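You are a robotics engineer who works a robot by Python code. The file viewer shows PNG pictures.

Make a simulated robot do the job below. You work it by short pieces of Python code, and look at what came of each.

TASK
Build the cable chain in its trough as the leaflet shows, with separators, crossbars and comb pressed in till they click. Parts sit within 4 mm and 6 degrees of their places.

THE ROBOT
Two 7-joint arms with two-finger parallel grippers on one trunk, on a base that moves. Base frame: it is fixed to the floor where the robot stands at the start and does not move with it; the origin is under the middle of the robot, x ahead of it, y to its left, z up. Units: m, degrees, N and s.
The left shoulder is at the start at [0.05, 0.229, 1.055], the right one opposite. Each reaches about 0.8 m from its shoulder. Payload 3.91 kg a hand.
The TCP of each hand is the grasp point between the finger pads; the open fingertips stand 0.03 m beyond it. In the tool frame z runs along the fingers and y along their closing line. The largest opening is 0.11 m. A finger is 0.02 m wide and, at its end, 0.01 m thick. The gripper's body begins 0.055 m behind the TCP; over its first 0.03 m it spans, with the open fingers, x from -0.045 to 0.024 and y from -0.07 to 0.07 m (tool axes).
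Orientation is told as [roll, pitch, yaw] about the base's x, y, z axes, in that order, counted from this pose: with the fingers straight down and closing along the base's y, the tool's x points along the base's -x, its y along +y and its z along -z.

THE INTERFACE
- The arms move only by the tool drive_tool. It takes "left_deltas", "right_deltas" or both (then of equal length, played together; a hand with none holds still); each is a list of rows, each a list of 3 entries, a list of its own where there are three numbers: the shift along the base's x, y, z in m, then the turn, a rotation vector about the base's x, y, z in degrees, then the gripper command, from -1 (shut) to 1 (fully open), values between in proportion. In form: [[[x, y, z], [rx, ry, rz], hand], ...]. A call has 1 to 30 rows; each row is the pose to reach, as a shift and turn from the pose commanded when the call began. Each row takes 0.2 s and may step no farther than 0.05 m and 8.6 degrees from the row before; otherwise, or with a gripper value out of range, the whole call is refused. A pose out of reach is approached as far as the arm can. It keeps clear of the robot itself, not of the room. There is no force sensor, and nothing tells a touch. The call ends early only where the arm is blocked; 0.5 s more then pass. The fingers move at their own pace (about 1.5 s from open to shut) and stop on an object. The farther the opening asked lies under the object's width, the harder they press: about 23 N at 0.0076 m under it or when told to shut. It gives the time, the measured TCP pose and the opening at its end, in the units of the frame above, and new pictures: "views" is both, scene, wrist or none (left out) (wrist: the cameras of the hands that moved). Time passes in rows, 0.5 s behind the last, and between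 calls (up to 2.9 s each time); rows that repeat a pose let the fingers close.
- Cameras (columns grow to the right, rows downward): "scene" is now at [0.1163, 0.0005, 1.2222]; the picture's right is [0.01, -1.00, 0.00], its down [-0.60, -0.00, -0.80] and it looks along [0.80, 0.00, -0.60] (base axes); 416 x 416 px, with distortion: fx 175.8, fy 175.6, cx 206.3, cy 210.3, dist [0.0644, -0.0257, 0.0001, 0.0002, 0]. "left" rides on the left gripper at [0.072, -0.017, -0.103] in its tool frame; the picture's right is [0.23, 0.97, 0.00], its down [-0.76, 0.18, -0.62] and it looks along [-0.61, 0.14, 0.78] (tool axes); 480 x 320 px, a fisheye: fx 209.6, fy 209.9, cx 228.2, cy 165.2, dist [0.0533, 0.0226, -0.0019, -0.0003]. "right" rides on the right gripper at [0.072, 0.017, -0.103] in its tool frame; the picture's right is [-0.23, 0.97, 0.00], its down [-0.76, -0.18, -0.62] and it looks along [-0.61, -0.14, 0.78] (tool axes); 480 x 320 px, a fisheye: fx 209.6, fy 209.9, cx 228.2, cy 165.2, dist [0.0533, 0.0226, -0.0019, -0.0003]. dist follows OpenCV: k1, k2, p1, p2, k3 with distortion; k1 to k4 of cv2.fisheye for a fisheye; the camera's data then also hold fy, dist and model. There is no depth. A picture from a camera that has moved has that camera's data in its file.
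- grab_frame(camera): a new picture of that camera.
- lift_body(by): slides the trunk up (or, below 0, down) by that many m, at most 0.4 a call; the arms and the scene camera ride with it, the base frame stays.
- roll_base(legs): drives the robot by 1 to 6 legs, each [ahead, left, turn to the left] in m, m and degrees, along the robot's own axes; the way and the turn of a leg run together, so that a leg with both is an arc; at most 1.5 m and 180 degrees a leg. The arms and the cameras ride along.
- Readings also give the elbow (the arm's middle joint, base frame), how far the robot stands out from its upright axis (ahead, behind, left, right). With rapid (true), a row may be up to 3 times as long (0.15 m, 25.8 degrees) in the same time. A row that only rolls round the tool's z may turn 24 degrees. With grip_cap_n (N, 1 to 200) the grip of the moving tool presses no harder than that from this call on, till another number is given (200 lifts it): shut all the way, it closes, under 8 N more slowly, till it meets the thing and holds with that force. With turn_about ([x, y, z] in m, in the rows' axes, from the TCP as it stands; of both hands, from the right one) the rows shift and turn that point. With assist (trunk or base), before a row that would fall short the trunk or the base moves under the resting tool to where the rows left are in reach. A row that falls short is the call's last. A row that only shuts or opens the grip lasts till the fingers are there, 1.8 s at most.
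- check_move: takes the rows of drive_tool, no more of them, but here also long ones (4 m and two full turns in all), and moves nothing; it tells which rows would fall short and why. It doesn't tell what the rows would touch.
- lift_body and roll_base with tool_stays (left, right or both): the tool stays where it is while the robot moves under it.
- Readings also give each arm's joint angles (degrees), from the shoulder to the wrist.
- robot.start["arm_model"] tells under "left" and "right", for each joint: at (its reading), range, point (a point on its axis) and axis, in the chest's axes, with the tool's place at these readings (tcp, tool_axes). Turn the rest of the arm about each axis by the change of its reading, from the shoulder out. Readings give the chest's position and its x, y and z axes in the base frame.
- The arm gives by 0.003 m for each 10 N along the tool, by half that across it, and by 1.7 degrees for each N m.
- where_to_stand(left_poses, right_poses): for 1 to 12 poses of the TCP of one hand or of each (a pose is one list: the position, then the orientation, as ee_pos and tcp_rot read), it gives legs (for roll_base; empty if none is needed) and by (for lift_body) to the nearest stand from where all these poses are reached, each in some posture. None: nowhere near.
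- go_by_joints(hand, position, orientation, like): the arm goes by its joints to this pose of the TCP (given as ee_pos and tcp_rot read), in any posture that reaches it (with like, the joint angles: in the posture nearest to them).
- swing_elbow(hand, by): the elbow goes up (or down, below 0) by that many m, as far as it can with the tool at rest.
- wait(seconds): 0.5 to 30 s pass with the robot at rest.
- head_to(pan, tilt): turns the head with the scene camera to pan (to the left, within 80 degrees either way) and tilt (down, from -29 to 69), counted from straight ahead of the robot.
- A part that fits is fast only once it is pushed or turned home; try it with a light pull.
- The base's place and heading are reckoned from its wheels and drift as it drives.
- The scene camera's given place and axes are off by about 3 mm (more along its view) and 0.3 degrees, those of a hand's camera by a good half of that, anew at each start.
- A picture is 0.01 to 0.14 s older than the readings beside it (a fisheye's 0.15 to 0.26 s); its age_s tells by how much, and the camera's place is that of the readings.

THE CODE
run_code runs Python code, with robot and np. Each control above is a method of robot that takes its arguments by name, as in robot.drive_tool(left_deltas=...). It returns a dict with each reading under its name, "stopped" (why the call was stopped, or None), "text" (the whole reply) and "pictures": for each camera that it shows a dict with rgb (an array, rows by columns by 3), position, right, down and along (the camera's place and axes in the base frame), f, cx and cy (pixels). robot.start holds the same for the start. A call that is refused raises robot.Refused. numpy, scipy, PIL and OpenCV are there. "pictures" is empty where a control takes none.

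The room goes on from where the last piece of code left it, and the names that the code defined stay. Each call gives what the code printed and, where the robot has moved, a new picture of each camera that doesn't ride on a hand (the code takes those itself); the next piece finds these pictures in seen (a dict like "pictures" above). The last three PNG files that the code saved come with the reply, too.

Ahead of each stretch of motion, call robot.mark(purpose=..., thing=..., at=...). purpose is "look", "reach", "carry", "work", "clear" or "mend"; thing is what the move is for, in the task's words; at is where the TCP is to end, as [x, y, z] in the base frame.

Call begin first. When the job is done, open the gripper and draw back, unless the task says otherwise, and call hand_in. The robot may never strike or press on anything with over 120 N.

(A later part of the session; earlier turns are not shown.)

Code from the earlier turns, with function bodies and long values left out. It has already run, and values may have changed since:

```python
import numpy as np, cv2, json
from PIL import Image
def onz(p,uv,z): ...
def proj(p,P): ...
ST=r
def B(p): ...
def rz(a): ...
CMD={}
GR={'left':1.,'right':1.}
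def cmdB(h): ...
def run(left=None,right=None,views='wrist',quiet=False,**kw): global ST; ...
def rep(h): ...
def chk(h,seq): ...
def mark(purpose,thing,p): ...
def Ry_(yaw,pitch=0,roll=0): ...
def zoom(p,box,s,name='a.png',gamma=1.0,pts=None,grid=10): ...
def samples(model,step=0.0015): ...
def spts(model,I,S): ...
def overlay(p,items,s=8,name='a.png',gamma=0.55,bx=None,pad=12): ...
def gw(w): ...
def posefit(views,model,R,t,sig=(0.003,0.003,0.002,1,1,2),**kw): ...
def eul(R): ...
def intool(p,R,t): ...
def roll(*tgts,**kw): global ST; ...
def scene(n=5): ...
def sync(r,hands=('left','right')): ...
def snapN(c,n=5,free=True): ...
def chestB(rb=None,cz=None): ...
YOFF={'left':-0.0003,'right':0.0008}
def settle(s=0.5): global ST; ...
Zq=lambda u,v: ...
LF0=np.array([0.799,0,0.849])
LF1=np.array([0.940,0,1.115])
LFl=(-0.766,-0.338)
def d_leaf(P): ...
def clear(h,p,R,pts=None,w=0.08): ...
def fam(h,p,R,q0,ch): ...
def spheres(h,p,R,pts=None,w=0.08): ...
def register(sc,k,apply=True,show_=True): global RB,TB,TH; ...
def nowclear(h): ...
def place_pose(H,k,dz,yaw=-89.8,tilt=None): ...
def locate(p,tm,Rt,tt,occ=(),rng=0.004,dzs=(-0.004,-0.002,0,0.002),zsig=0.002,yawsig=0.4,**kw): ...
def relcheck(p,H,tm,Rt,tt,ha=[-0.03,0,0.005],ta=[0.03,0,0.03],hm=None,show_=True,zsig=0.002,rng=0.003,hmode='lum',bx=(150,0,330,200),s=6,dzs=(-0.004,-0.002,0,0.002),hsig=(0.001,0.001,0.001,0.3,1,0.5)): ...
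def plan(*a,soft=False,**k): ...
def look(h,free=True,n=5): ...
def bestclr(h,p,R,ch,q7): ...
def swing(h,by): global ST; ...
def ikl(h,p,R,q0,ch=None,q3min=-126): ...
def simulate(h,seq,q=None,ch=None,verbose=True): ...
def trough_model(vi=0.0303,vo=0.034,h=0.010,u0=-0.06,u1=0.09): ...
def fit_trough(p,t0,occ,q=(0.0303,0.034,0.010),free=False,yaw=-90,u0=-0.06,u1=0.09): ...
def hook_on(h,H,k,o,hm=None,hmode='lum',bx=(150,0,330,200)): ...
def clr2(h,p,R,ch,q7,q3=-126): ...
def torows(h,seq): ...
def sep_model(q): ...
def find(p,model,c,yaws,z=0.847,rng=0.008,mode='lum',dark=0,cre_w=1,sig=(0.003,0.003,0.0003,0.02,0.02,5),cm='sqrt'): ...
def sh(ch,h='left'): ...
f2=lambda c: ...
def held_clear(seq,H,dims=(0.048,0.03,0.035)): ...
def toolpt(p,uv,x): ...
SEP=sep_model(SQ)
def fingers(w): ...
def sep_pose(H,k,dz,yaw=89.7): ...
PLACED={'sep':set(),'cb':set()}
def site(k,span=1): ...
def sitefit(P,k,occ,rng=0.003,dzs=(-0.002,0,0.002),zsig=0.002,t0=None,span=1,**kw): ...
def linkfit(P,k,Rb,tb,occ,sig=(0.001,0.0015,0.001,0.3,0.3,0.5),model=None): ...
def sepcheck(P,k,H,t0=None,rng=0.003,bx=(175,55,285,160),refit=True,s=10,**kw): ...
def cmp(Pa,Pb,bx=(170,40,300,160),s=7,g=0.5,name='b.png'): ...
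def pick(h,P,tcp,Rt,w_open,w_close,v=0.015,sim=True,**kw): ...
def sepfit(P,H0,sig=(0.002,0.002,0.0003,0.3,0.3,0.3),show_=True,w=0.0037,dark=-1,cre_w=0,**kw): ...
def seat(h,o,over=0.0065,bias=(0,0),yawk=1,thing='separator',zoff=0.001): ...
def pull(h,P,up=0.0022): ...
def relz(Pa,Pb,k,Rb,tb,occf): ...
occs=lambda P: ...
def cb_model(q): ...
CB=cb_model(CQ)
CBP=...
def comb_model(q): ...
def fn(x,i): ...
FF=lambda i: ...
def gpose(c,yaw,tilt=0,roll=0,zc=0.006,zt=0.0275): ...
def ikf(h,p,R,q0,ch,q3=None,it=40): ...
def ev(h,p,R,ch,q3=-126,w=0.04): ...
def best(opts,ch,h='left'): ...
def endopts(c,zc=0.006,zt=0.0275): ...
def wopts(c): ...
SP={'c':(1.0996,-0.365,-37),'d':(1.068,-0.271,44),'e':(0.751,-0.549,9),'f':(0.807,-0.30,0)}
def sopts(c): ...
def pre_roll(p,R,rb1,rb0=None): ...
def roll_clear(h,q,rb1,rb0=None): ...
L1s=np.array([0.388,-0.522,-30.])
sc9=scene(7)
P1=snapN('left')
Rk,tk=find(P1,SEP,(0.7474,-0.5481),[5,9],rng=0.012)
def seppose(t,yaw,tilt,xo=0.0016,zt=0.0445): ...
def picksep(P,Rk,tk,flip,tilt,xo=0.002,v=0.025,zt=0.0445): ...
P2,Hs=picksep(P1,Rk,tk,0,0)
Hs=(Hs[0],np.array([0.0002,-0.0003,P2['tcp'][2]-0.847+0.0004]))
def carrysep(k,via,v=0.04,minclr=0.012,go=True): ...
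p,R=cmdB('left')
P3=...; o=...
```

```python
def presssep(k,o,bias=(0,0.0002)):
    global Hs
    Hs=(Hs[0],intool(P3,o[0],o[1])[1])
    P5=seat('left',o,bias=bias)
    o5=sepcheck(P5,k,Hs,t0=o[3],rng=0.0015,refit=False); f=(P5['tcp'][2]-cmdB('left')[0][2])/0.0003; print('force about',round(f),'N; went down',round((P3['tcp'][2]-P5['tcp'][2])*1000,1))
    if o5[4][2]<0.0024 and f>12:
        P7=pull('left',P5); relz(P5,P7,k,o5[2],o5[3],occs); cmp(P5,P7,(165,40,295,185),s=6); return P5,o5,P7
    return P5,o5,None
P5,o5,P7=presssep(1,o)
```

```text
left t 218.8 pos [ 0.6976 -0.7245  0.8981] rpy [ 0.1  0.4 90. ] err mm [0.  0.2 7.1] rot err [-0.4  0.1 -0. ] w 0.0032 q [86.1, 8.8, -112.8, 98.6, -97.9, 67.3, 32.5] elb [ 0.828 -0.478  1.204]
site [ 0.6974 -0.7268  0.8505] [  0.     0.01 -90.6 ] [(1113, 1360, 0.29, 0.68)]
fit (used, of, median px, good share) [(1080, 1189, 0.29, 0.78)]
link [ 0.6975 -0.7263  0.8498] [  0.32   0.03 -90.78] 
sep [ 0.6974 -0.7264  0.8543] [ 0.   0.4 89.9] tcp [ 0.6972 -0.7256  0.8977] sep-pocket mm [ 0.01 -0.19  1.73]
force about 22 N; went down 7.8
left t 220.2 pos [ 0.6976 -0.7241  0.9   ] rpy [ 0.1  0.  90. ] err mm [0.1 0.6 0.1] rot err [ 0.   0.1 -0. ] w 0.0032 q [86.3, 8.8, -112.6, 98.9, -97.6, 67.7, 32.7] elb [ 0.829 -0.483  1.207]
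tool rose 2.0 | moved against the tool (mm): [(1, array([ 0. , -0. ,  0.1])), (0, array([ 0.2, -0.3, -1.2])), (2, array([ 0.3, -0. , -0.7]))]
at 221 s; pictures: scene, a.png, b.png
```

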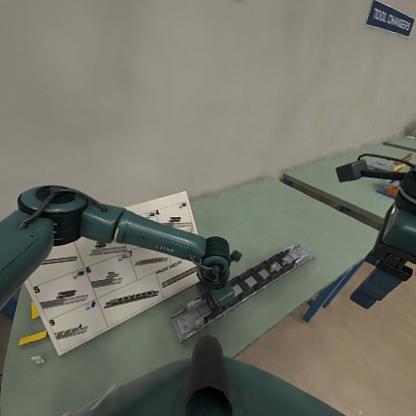

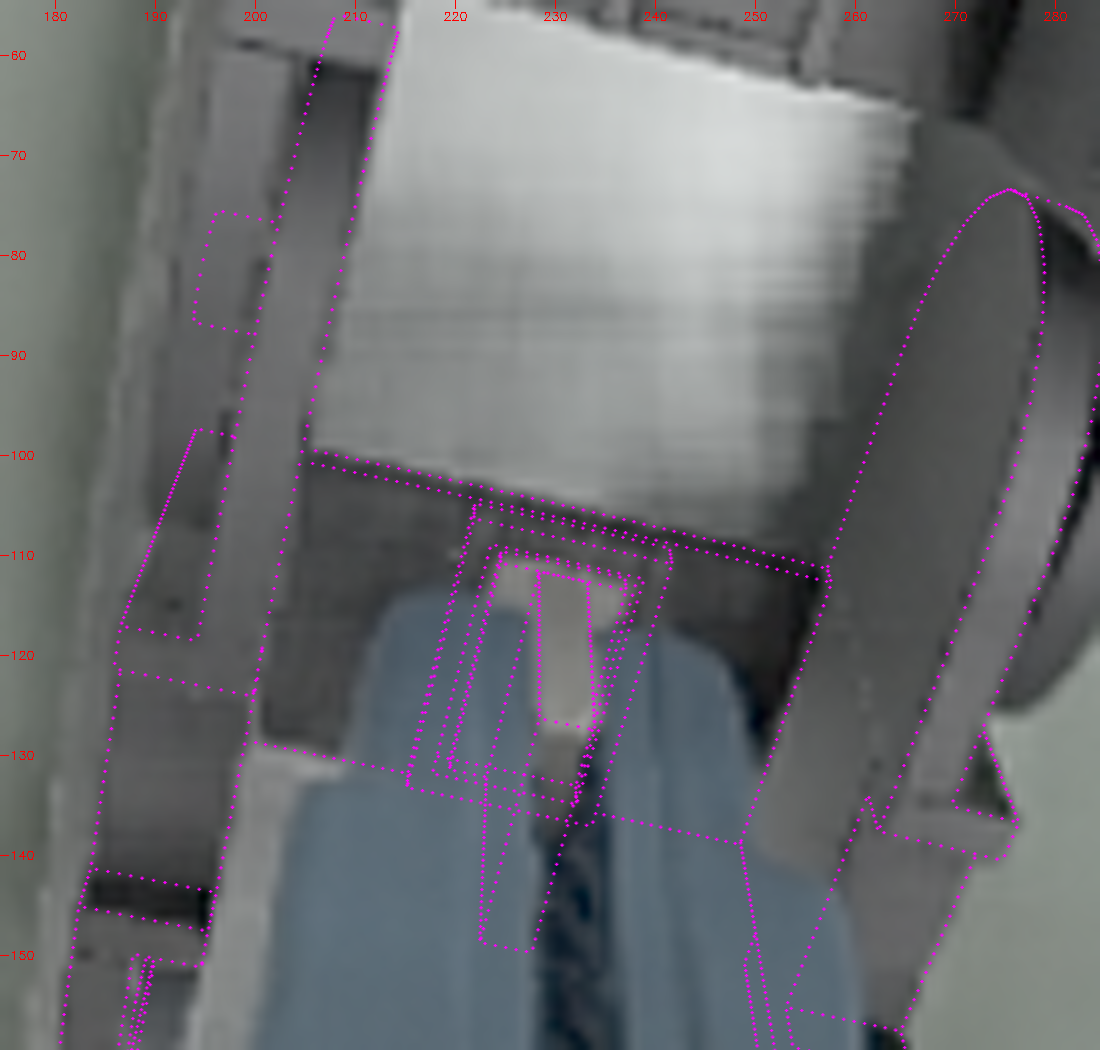

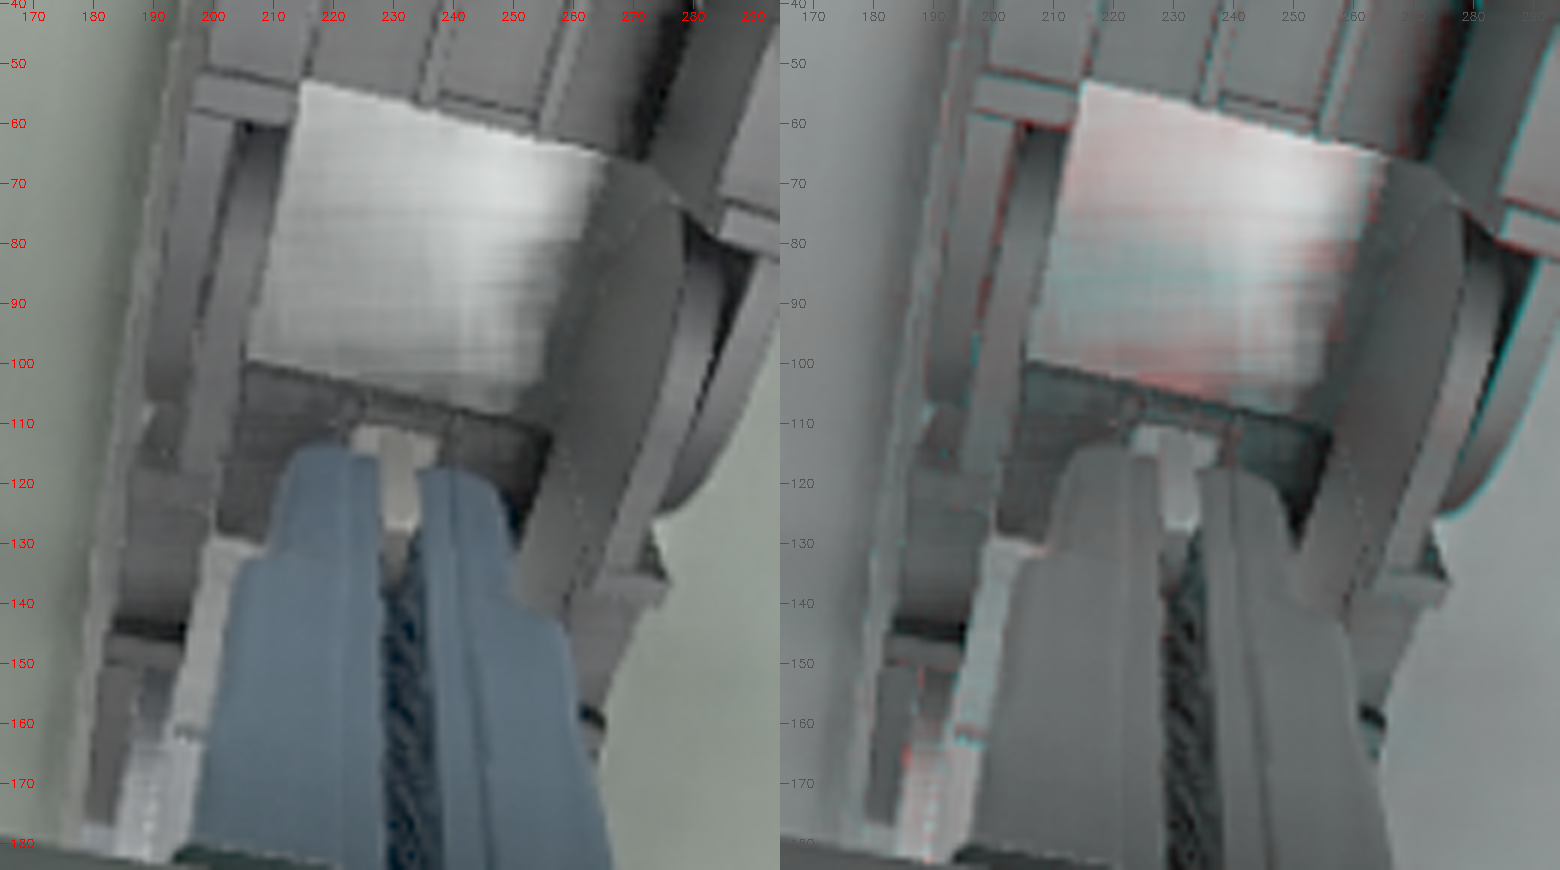

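```python
PLACED['sep'].add(1)
sc10=scene(9)
Rf,tf=find(sc10,SEP,SP['f'][:2],range(60,80,4),rng=0.008)
pts=[]
for l in LFl: pts+= [LF0+s*(LF1-LF0)+[0,l,0] for s in np.linspace(0,1,25)]
pts+=[LF0+[0,l,0] for l in np.linspace(*LFl,30)]+[LF1+[0,l,0] for l in np.linspace(*LFl,30)]
I,S_=samples(SEP,0.002);Pp,E=spts(SEP,I,S_); pts+=list(Pp@Rf.T+tf)
for k in'de':
    I,S_=samples(CB,0.003);Pp,E=spts(CB,I,S_); pts+=list(Pp@rz(CBP[k][2]).T+[CBP[k][0],CBP[k][1],0.847])
zoom(sc10,(0,230,110,380),7,'a.png',0.8,proj(sc10,np.array(pts)))
zoom(sc10,(100,170,230,310),7,'b.png',0.8,proj(sc10,np.array(pts)))
print(onz(sc10,np.array([[59,355.5]]),0.849))
```

```text
found [ 0.8016 -0.3064  0.847 ] 60.8 [(242, 265, 0.28, 0.76)]
[[ 0.7899 -0.3457  0.849 ]]
at 221 s; pictures: a.png, b.png
```

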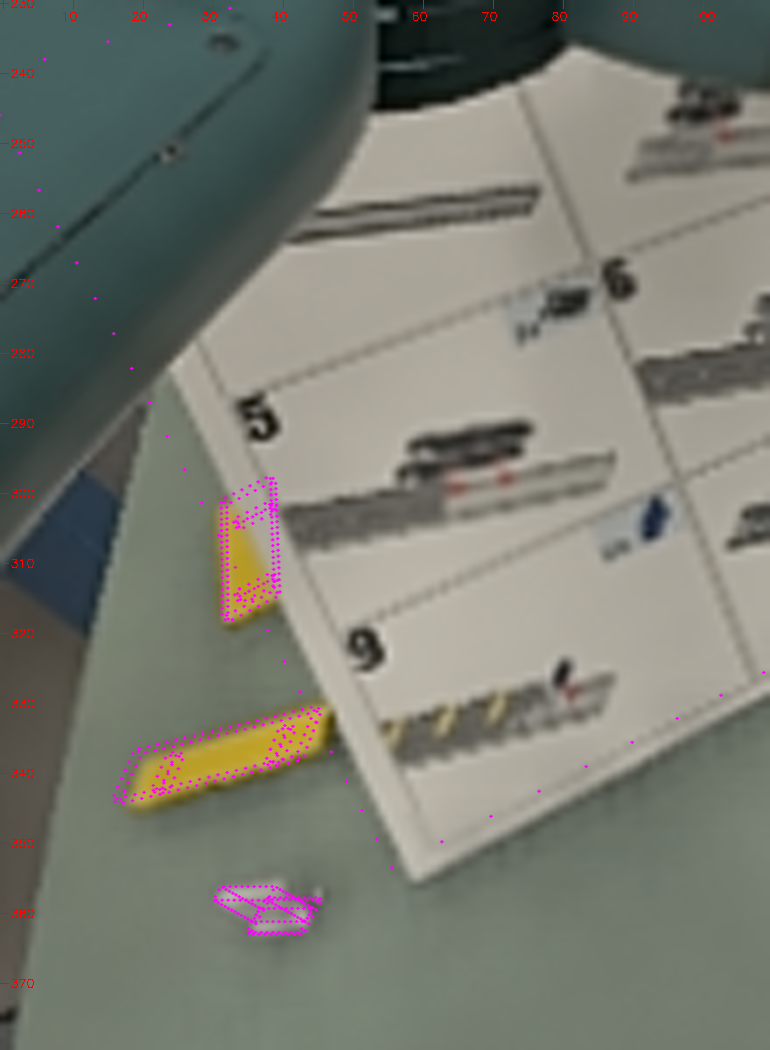

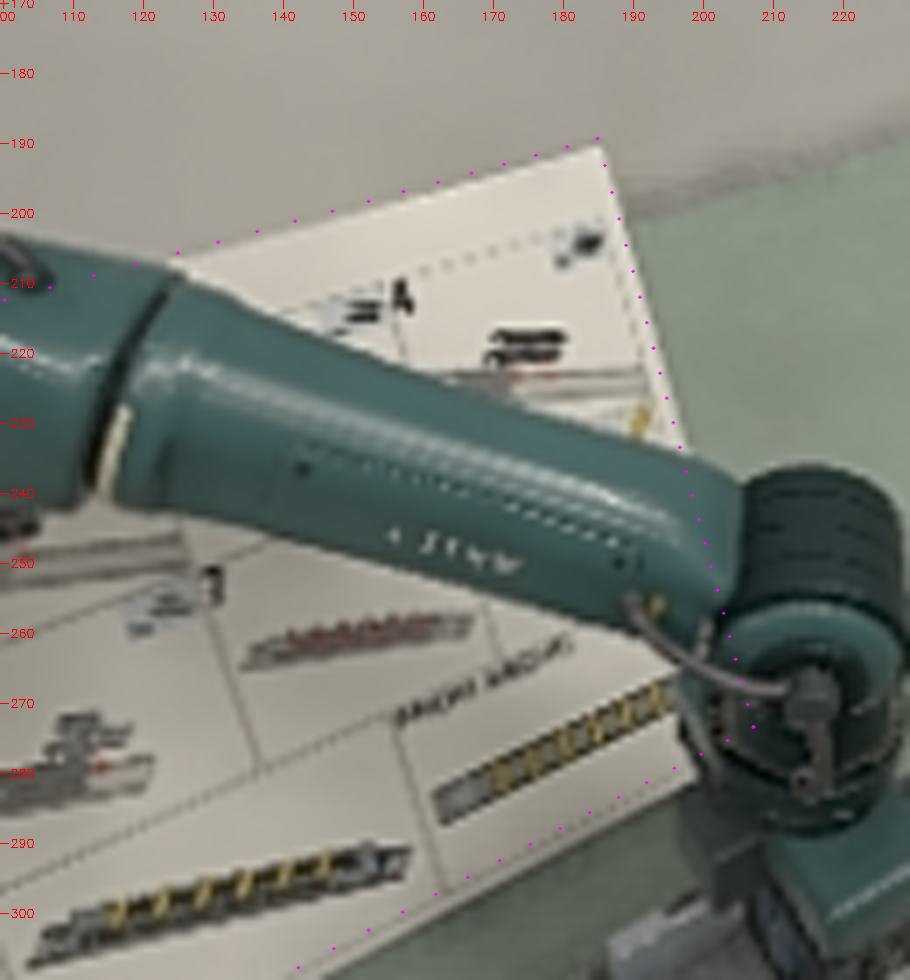

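```python
LF0=np.array([0.790,0,0.849]); LF1=np.array([0.937,0,1.115]); LFl=(-0.768,-0.343)
ch=chestB()
for tl in(14,18,22,26):
    for xo in(0.002,0.007):
        pg,Rg=seppose(tf,65,tl,xo,0.0455); print(tl,xo,pg.round(3),ev('left',pg,Rg,ch,w=0.016), ((tf+[0,0,0.0255]-pg)@Rg*1000).round(1))
def leave(h,zs,w,wps,v=0.04,rnd=0.02,thing='separator',nxt='separator',at=None,go=True,minclr=0.012,up=0.035):
    """set the pulled part back, open, and flow on through wps"""
    p,R=cmdB(h); p0=np.r_[p[:2],zs+0.0002]; g=gw(w); Cs=CMD[h]; Gs=GR[h]; CMD[h]=(B(p0),Cs[1]); GR[h]=g
    seq=plan(h,[(p0+[0,0,up],R,g)]+wps(p0,R,g),v=v,rnd=rnd); o_=simulate(h,seq); print([int(a[3][0]*1000) for a in o_],'q2',[int(a[0][1]) for a in o_])
    CMD[h]=Cs; GR[h]=Gs; r=chk(h,seq)
    if go and min(a[3][0] for a in o_)>minclr and 'every row is in reach' in r['text']:
        mark('clear',thing,p0+[0,0,up]); run(**{h:[(p0,R,Gs),(p0,R,g)]},views='none',quiet=True)
        mark('reach',nxt,seq[-1][0] if at is None else at); run(**{h:seq},views='none'); nowclear(h); return True
    return False
pg,Rg=seppose(tf,65,20,0.006,0.0455); ph=pg+[0,0,0.032]
W=lambda p0,R,g:[(p0+[0.003,0.03,0.065],R,g),(np.array([0.74,-0.35,0.965]),Rg,gw(0.02)),(ph+[-0.02,0,0.02],Rg,gw(0.02)),(ph,Rg,gw(0.02))]
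leave('left',P5['tcp'][2],0.012,W,at=pg,go=False)
```

```text
14 0.002 [ 0.805 -0.299  0.891] (0.015, 'body', [92, 104, -126, 122, -95, 56, -68], 0.363) [ 3.6 -0.6 20.2]
14 0.007 [ 0.807 -0.294  0.89 ] (0.018, 'body', [92, 104, -126, 122, -95, 56, -69], 0.361) [ 8.6 -0.6 20.2]
18 0.002 [ 0.805 -0.297  0.891] (0.02, 'body', [92, 104, -126, 120, -89, 55, -74], 0.36) [ 4.  -0.6 20.3]
18 0.007 [ 0.807 -0.293  0.889] (0.024, 'body', [92, 104, -126, 119, -88, 55, -75], 0.358) [ 9.  -0.6 20.3]
22 0.002 [ 0.806 -0.296  0.89 ] (0.022, 'finger', [91, 105, -126, 117, -82, 54, -80], 0.357) [ 4.4 -0.6 20.5]
22 0.007 [ 0.808 -0.291  0.888] (0.027, 'finger', [91, 105, -126, 117, -82, 54, -81], 0.355) [ 9.4 -0.6 20.5]
26 0.002 [ 0.807 -0.294  0.889] (0.022, 'finger', [90, 104, -126, 115, -76, 53, -87], 0.351) [ 4.8 -0.6 20.7]
26 0.007 [ 0.809 -0.29   0.887] (0.027, 'finger', [90, 104, -126, 114, -75, 53, -88], 0.349) [ 9.8 -0.6 20.7]
sim: rows 15 max ik err 5.2 | leaflet clr 0.022 finger row 14 | wall 0.312 elbow | end q [ 100.  110. -125.  122.  -87.   65.  -77.] elbow [ 0.626 -0.046  1.205]
[69, 79, 84, 81, 80, 85, 81, 77, 65, 59, 58, 51, 32, 24, 22] q2 [8, 11, 17, 25, 34, 43, 54, 66, 79, 94, 107, 114, 115, 112, 110]
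left hand would fall short: row 9, 10, 11 (row 9: joint 4 at its end (1 is at the shoulder); short by 0.027 m and 2.0 degrees; another posture of the arm reaches the last pose; with assist the robot looks for a place from which the rows are in reach)
at 221 s; pictures: scene
```

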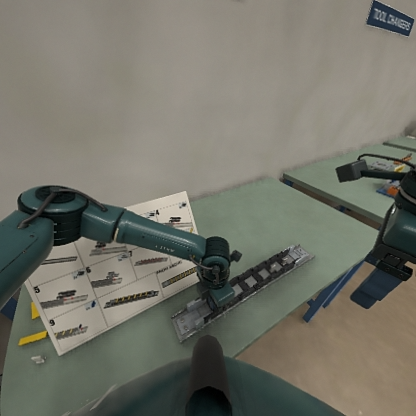

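```python
pg,Rg=seppose(tf,65,18,0.006,0.0455); ph=pg+[0,0,0.032]
W=lambda p0,R,g:[(p0+[0.004,0.03,0.058],R,g),(np.array([0.755,-0.50,0.95]),Ry_(75,10),gw(0.02)),(np.array([0.782,-0.35,0.945]),Rg,gw(0.02)),(ph+[-0.01,-0.004,0.012],Rg,gw(0.02)),(ph,Rg,gw(0.02))]
ok=leave('left',P5['tcp'][2],0.012,W,at=pg,minclr=0.018)
if ok:
    P1=look('left'); Rk,tk=find(P1,SEP,tf[:2],range(56,76,3),rng=0.005)
    overlay(P1,[(SEP,Rk,tk)],s=6,bx=(150,20,310,160),gamma=0.7,name='b.png')
```

```text
sim: rows 14 max ik err 0.0 | leaflet clr 0.012 finger row 11 | wall 0.312 elbow | end q [  97.  109. -123.  123.  -89.   64.  -75.] elbow [ 0.63  -0.046  1.211]
[69, 79, 80, 78, 68, 58, 48, 40, 33, 24, 14, 12, 19, 22] q2 [8, 11, 18, 26, 35, 45, 55, 67, 79, 90, 100, 107, 110, 109]
every row is in reach
at 221 s; pictures: scene
```

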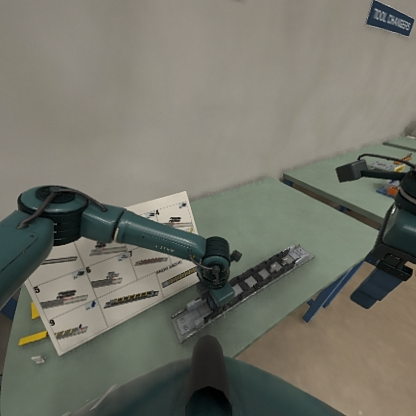

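```python
W=lambda p0,R,g:[(p0+[0.004,0.03,0.058],R,g),(np.array([0.752,-0.50,0.95]),Ry_(75,10),gw(0.016)),(np.array([0.772,-0.35,0.946]),Rg,gw(0.018)),(ph+[-0.018,0.002,0.016],Rg,gw(0.02)),(ph,Rg,gw(0.02))]
ok=leave('left',P5['tcp'][2],0.012,W,at=pg,minclr=0.018)
if ok:
    P1=look('left'); Rk,tk=find(P1,SEP,tf[:2],range(56,76,3),rng=0.005)
    overlay(P1,[(SEP,Rk,tk)],s=6,bx=(150,20,310,160),gamma=0.7,name='b.png')
```

```text
sim: rows 15 max ik err 0.0 | leaflet clr 0.021 finger row 12 | wall 0.312 elbow | end q [  97.  109. -123.  123.  -89.   64.  -75.] elbow [ 0.63  -0.046  1.211]
[69, 78, 81, 78, 72, 63, 55, 47, 41, 34, 26, 22, 20, 25, 22] q2 [8, 11, 17, 25, 33, 42, 52, 62, 74, 85, 96, 105, 111, 111, 109]
every row is in reach
left t 225.1 pos [ 0.8046 -0.2913  0.9216] rpy [-0.2 18.  64.8] err mm [-2.3  2.3  0.3] rot err [-0.1 -0.2 -0.1] w 0.0202 q [96.1, 109.4, -122.5, 122.1, -88.0, 63.1, -76.1] elb [ 0.625 -0.048  1.216]
clear now 0.027 finger wall 0.357 body
found [ 0.8036 -0.3077  0.847 ] 69.8 [(121, 160, 0.29, 0.57)]
at 226 s; pictures: scene, b.png
```

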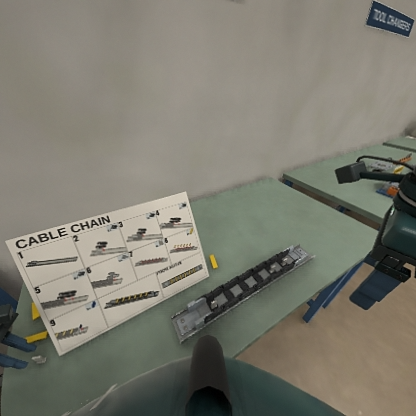

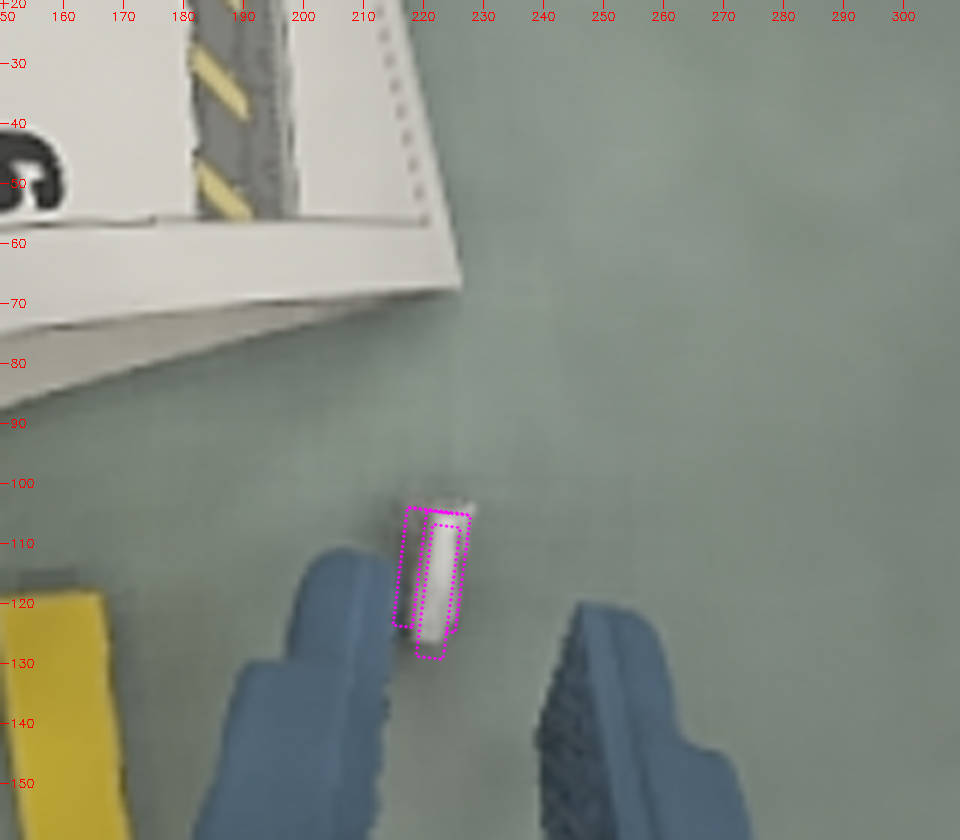

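```python
Rk,tk=posefit(P1,SEP,Rk,tk-Rk@[0.002,0,0],sig=(0.002,0.002,0.0003,0.02,0.02,3),rads=(1.5,1.2,1),dark=0,cre_w=1,step=0.0005,thr=2,occ=lambda i:[(fingers(0.0205),P1['R'],P1['tcp'])]); print(tk,eul(Rk))
a=overlay(P1,[(SEP,Rk,tk)],s=16,bx=(200,92,245,140),gamma=0.9,name=None); b=zoom(P1,(200,92,245,140),16,None,0.9)
Image.fromarray(np.hstack([a,b])).save('a.png')
print('leaflet corner',onz(P1,np.array([[226,67.5]]),0.849))
zoom(P1,(0,0,480,320),3,'b.png',0.9,grid=0)
```

```text
fit (used, of, median px, good share) [(184, 232, 0.3, 0.65)]
[ 0.803  -0.3097  0.847 ] [-0.0003 -0.     67.9505]
leaflet corner [[ 0.7902 -0.3482  0.849 ]]
at 226 s; pictures: a.png, b.png
```

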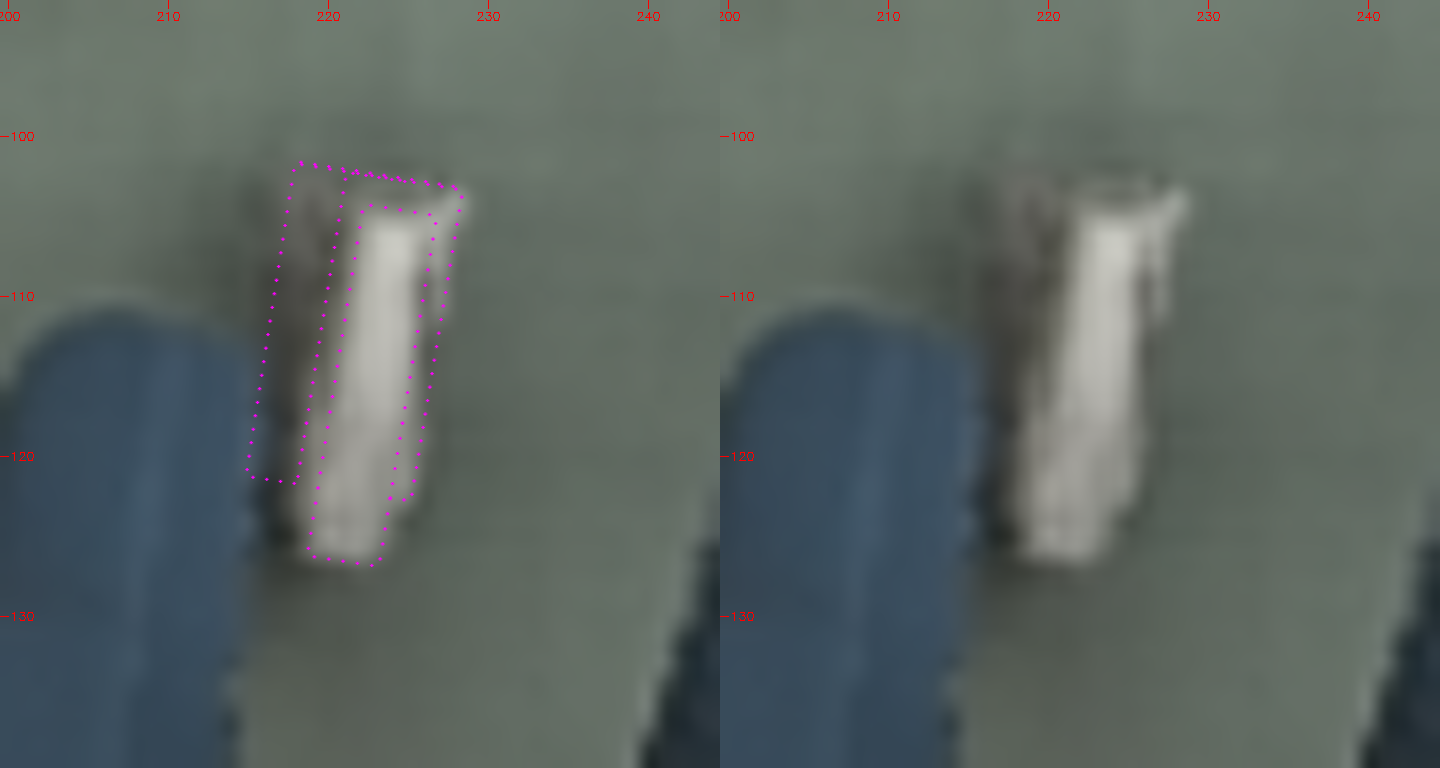

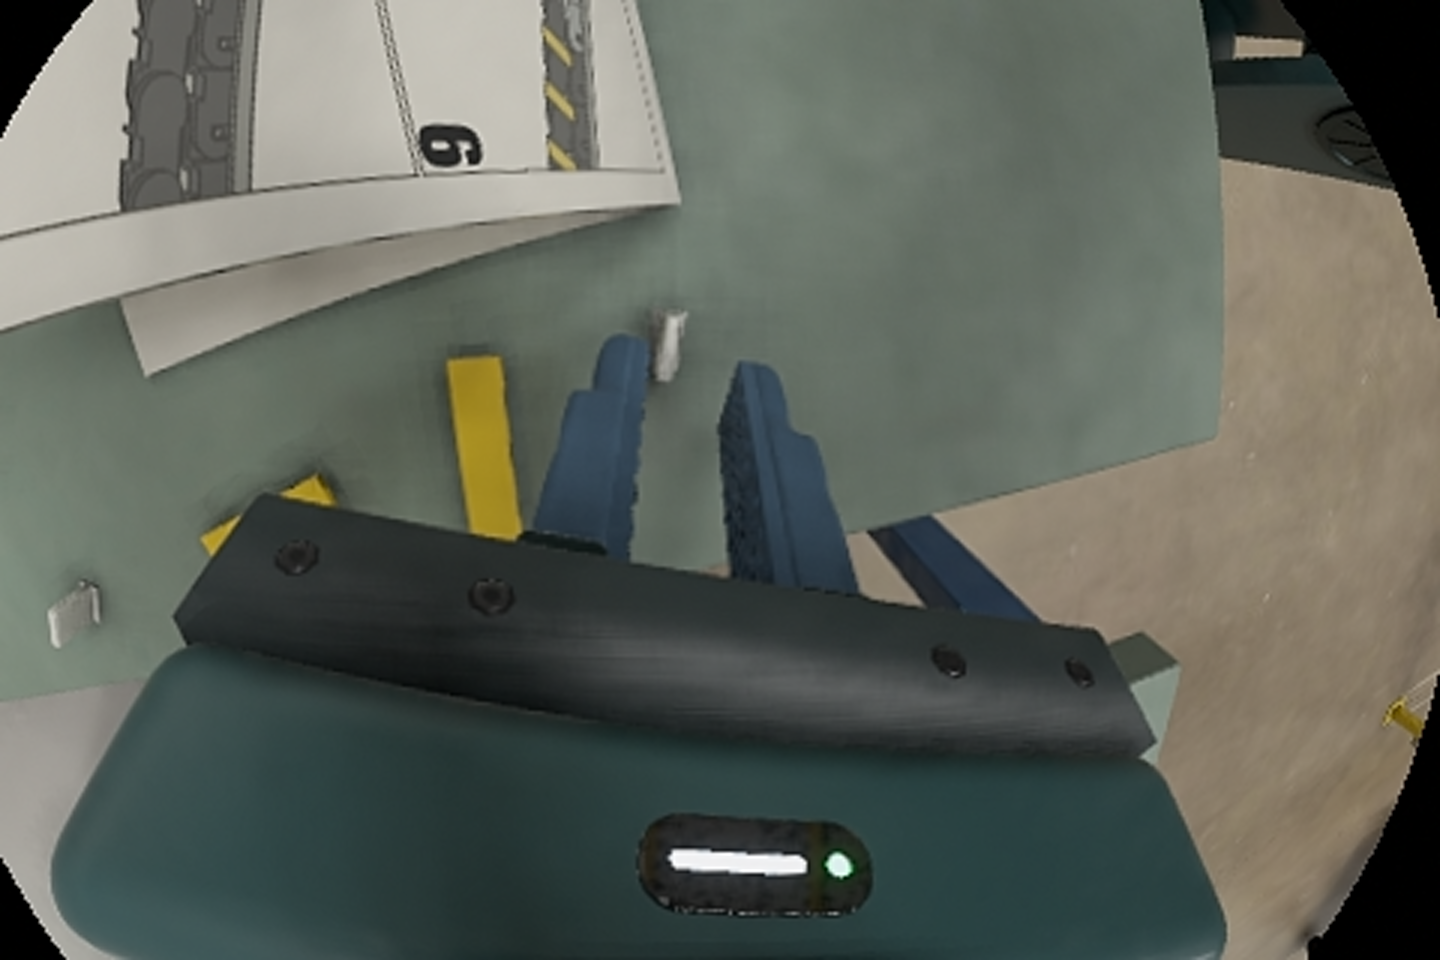

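```python
P2,Hs=picksep(P1,Rk,tk,0,18,xo=0.006,v=0.015,zt=0.0452)
print(Hs[1],P2['tcp'])
```

```text
sim: rows 4 max ik err 0.0 | leaflet clr 0.021 body row 3 | wall 0.359 body | end q [  91.  104. -126.  120.  -90.   53.  -72.] elbow [ 0.654 -0.053  1.223]
left t 227.5 pos [ 0.8089 -0.2968  0.8875] rpy [ 0.2 18.  68.1] err mm [ 0.5  0.5 -1.6] rot err [0.1 0.2 0.1] w 0.003 q [94.1, 104.9, -127.9, 119.0, -89.3, 54.6, -73.0] elb [ 0.647 -0.054  1.222]
clear now 0.026 body wall 0.356 body
planned [ 0.1 -0.6 44.3]
fit (used, of, median px, good share) [(125, 145, 0.47, 0.6)]
in tool mm [ 0.08 -0.16 44.28] rot [-0.12 -0.02 -0.05]
[ 0.0001 -0.0003  0.0443] [ 0.8091 -0.2971  0.8878]
at 228 s; pictures: scene, a.png
```

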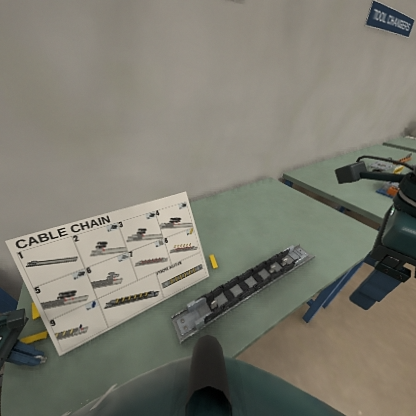

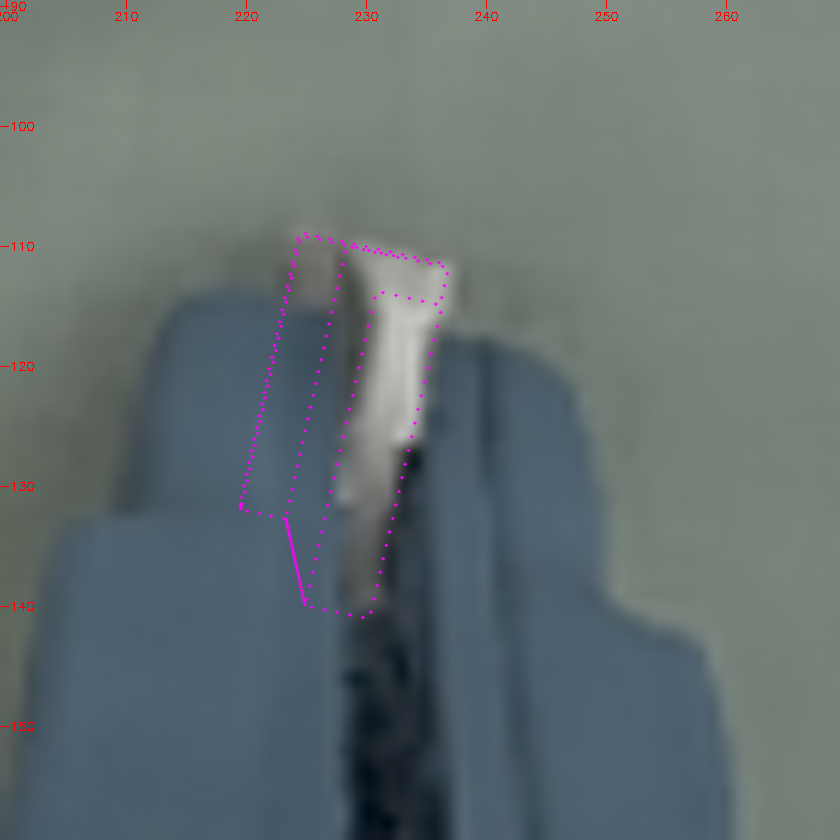

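```python
Hs=(Hs[0],np.array([0.0002,-0.0003,0.0437])); CHo=np.array([0.6975,-0.7258,0.8505])
p,R=cmdB('left')
P3,o=carrysep(4,lambda tp,Rp:[(p+[-0.002,0.001,0.025],R),(np.array([0.788,-0.297,0.938]),R),(np.array([0.769,-0.35,0.948]),R),(np.array([0.748,-0.50,0.952]),Ry_(75,18)),(np.r_[tp[:2]+[0.003,0.02],0.955],Rp)],v=0.045,minclr=0.017)
```

```text
sim: rows 18 max ik err 0.0 | leaflet clr 0.023 body row 0 | wall 0.312 elbow | end q [  78.   -9. -104.   67. -104.   58.   21.] elbow [ 0.773 -0.554  1.166]
[22, 30, 31, 28, 35, 41, 48, 54, 59, 62, 53, 52, 55, 62, 74, 90, 96, 95] held 0.018
every row is in reach
left t 232.2 pos [ 0.697  -0.8925  0.9046] rpy [ 0.  18.  89.6] err mm [-0.2 -0.4  1.4] rot err [ 0.  -0.  -0.1] w 0.003 q [78.2, -8.1, -103.5, 68.3, -103.6, 57.9, 21.3] elb [ 0.775 -0.555  1.166]
in tool mm [ 0.47 -0.28 43.79] rot [-0.02  0.   -0.  ]
[(56, 61, 0.23, 0.8)]
site [ 0.6954 -0.9062  0.8512] [  0.01   0.01 -90.17] [(1415, 1722, 0.31, 0.68)]
fit (used, of, median px, good share) [(1168, 1249, 0.28, 0.77)]
link [ 0.6954 -0.9061  0.8511] [  0.21   0.1  -90.37] 
sep [ 0.6982 -0.9071  0.8625] [-0.   0.1 89.6] tcp [ 0.698  -0.8931  0.9039] sep-pocket mm [ 2.82 -1.06  8.7 ]
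at 233 s; pictures: scene, a.png
```

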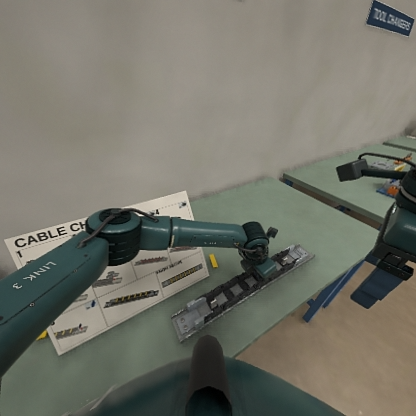

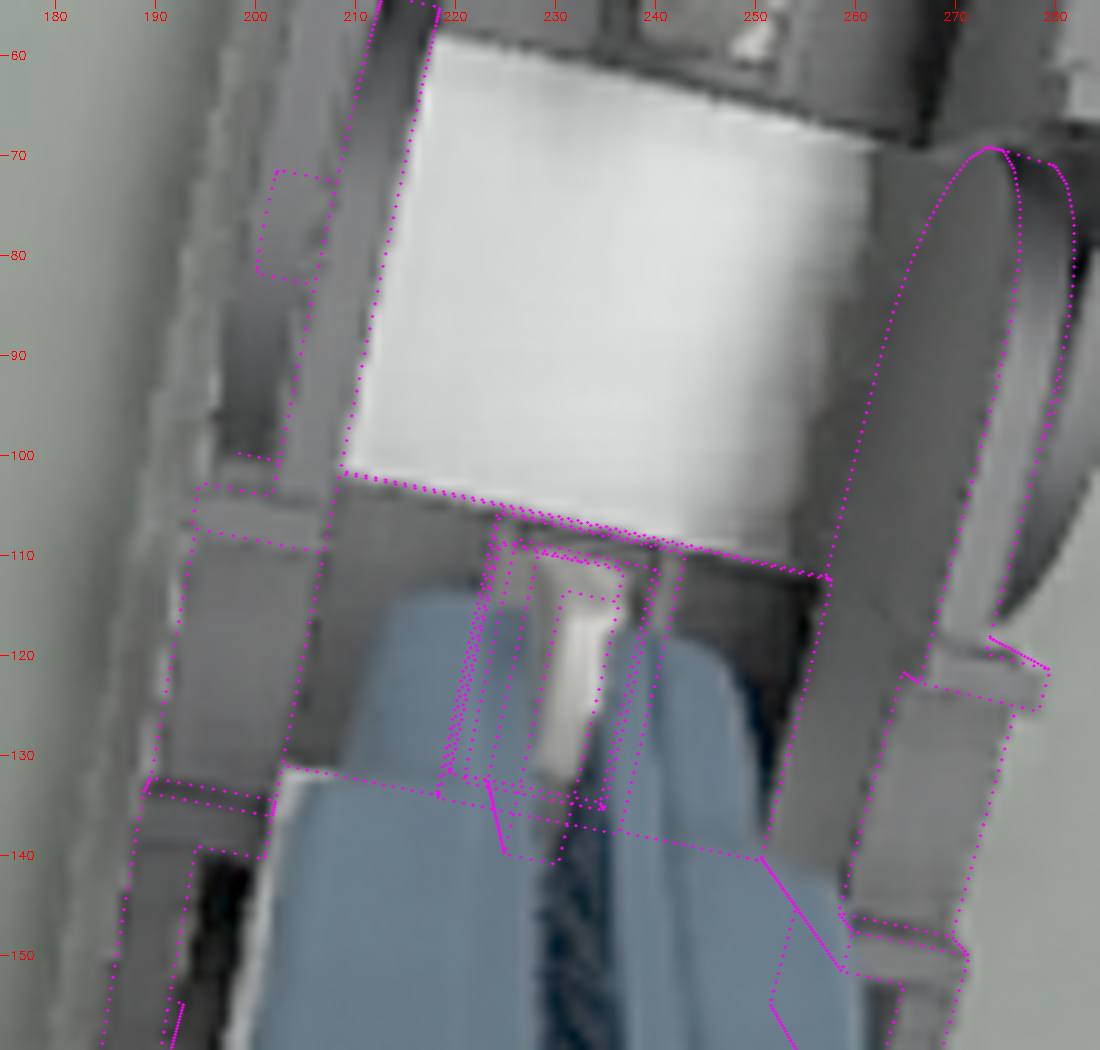

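```python
P5,o5,P7=presssep(4,o,bias=(0,0))
```

```text
left t 234.0 pos [ 0.6959 -0.8915  0.8967] rpy [-0.1 18.2 89.6] err mm [ 1.2 -0.1  7.4] rot err [-0.2 -0.1 -0.1] w 0.003 q [77.2, -8.3, -104.1, 68.0, -104.5, 57.0, 21.8] elb [ 0.773 -0.553  1.16 ]
site [ 0.6961 -0.9067  0.852 ] [  0.02   0.01 -90.06] [(1362, 1750, 0.32, 0.63)]
fit (used, of, median px, good share) [(1099, 1226, 0.32, 0.7)]
link [ 0.6958 -0.9066  0.8509] [  0.43   0.09 -90.21] 
sep [ 0.6961 -0.9065  0.8553] [-0.2  0.4 89.6] tcp [ 0.6958 -0.8922  0.8967] sep-pocket mm [0.33 0.1  1.68]
force about 25 N; went down 7.2
left t 235.4 pos [ 0.6959 -0.892   0.8977] rpy [ 0.  18.  89.6] err mm [ 1.2 -0.7 -1.2] rot err [ 0.  -0.  -0.2] w 0.003 q [77.6, -8.1, -103.9, 68.5, -104.2, 57.5, 21.8] elb [ 0.772 -0.555  1.165]
tool rose 0.9 | moved against the tool (mm): [(4, array([-0.1, -0. , -0.1])), (3, array([-0.4, -0.8,  2.1])), (5, array([ 0.1,  0.1, -0.1]))]
at 236 s; pictures: scene, a.png, b.png
```

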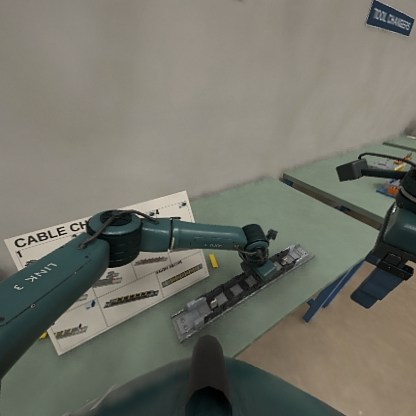

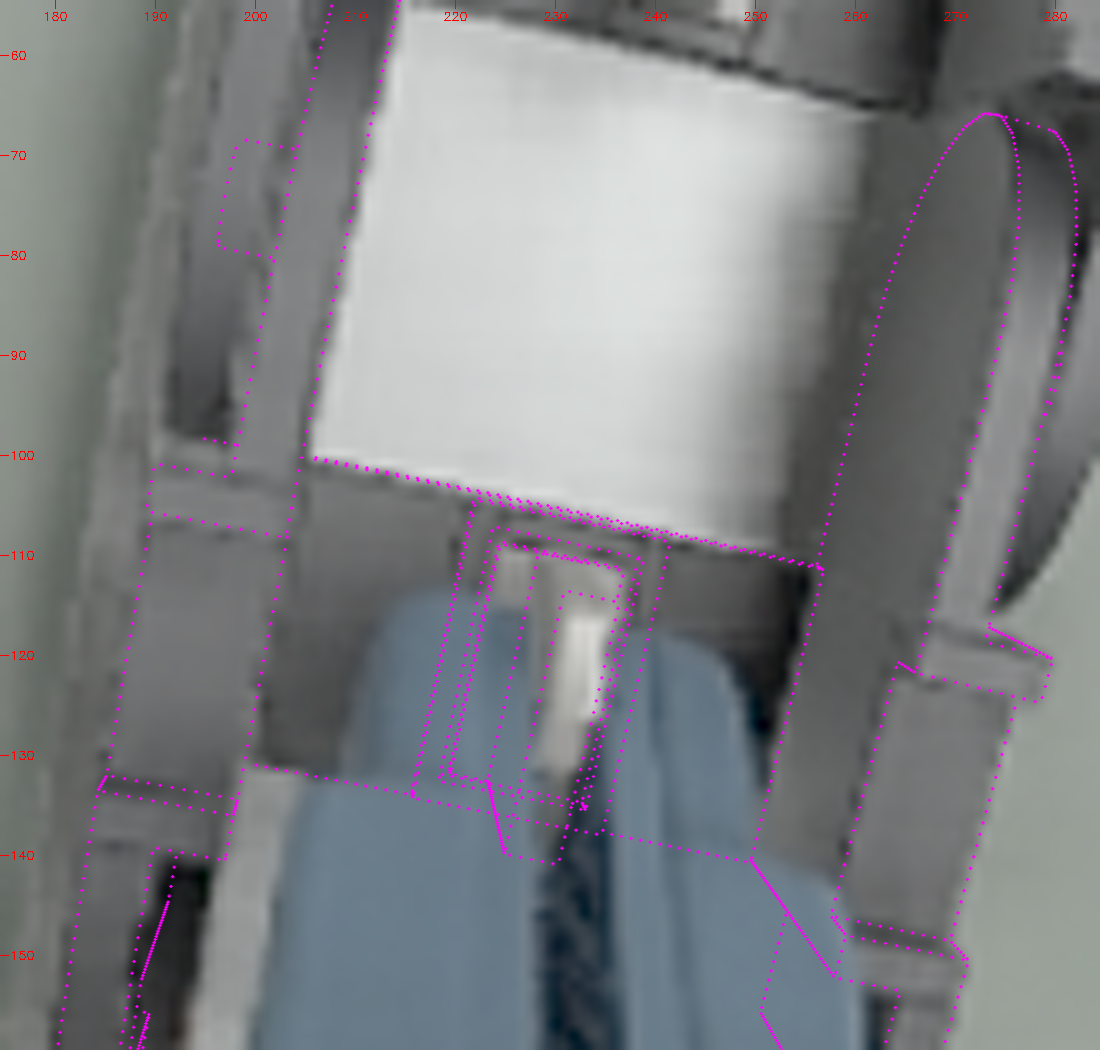

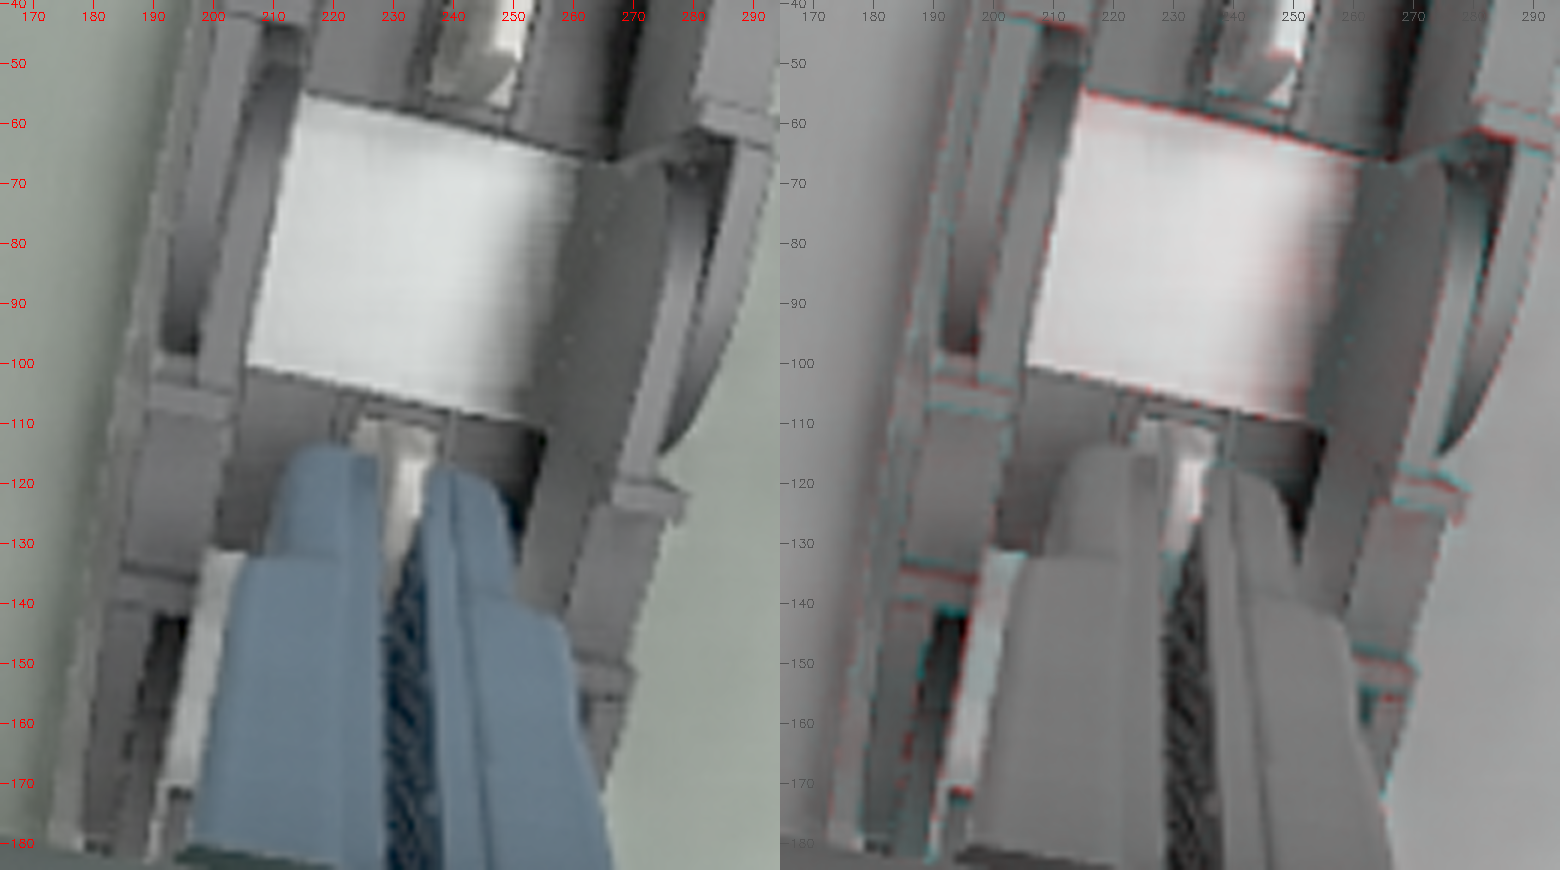

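```python
p,R=cmdB('left'); run(left=[(p+[0,0,0.002],R,GR['left'])],views='none'); P8=look('left',free=False)
relz(P5,P8,4,o5[2],o5[3],occs); cmp(P5,P8,(165,20,295,185),s=6)
```

```text
left t 236.6 pos [ 0.6954 -0.8906  0.9001] rpy [-0.1 18.  89.6] err mm [ 0.7  0.8 -0.8] rot err [-0.  -0.1 -0.1] w 0.003 q [77.8, -8.1, -103.9, 68.8, -104.3, 57.6, 22.2] elb [ 0.774 -0.555  1.164]
tool rose 3.1 | moved against the tool (mm): [(4, array([-0. , -0. ,  0.2])), (3, array([-0.3, -1.3,  1.4])), (5, array([-0. ,  0.2, -1.5]))]
at 237 s; pictures: scene, b.png
```

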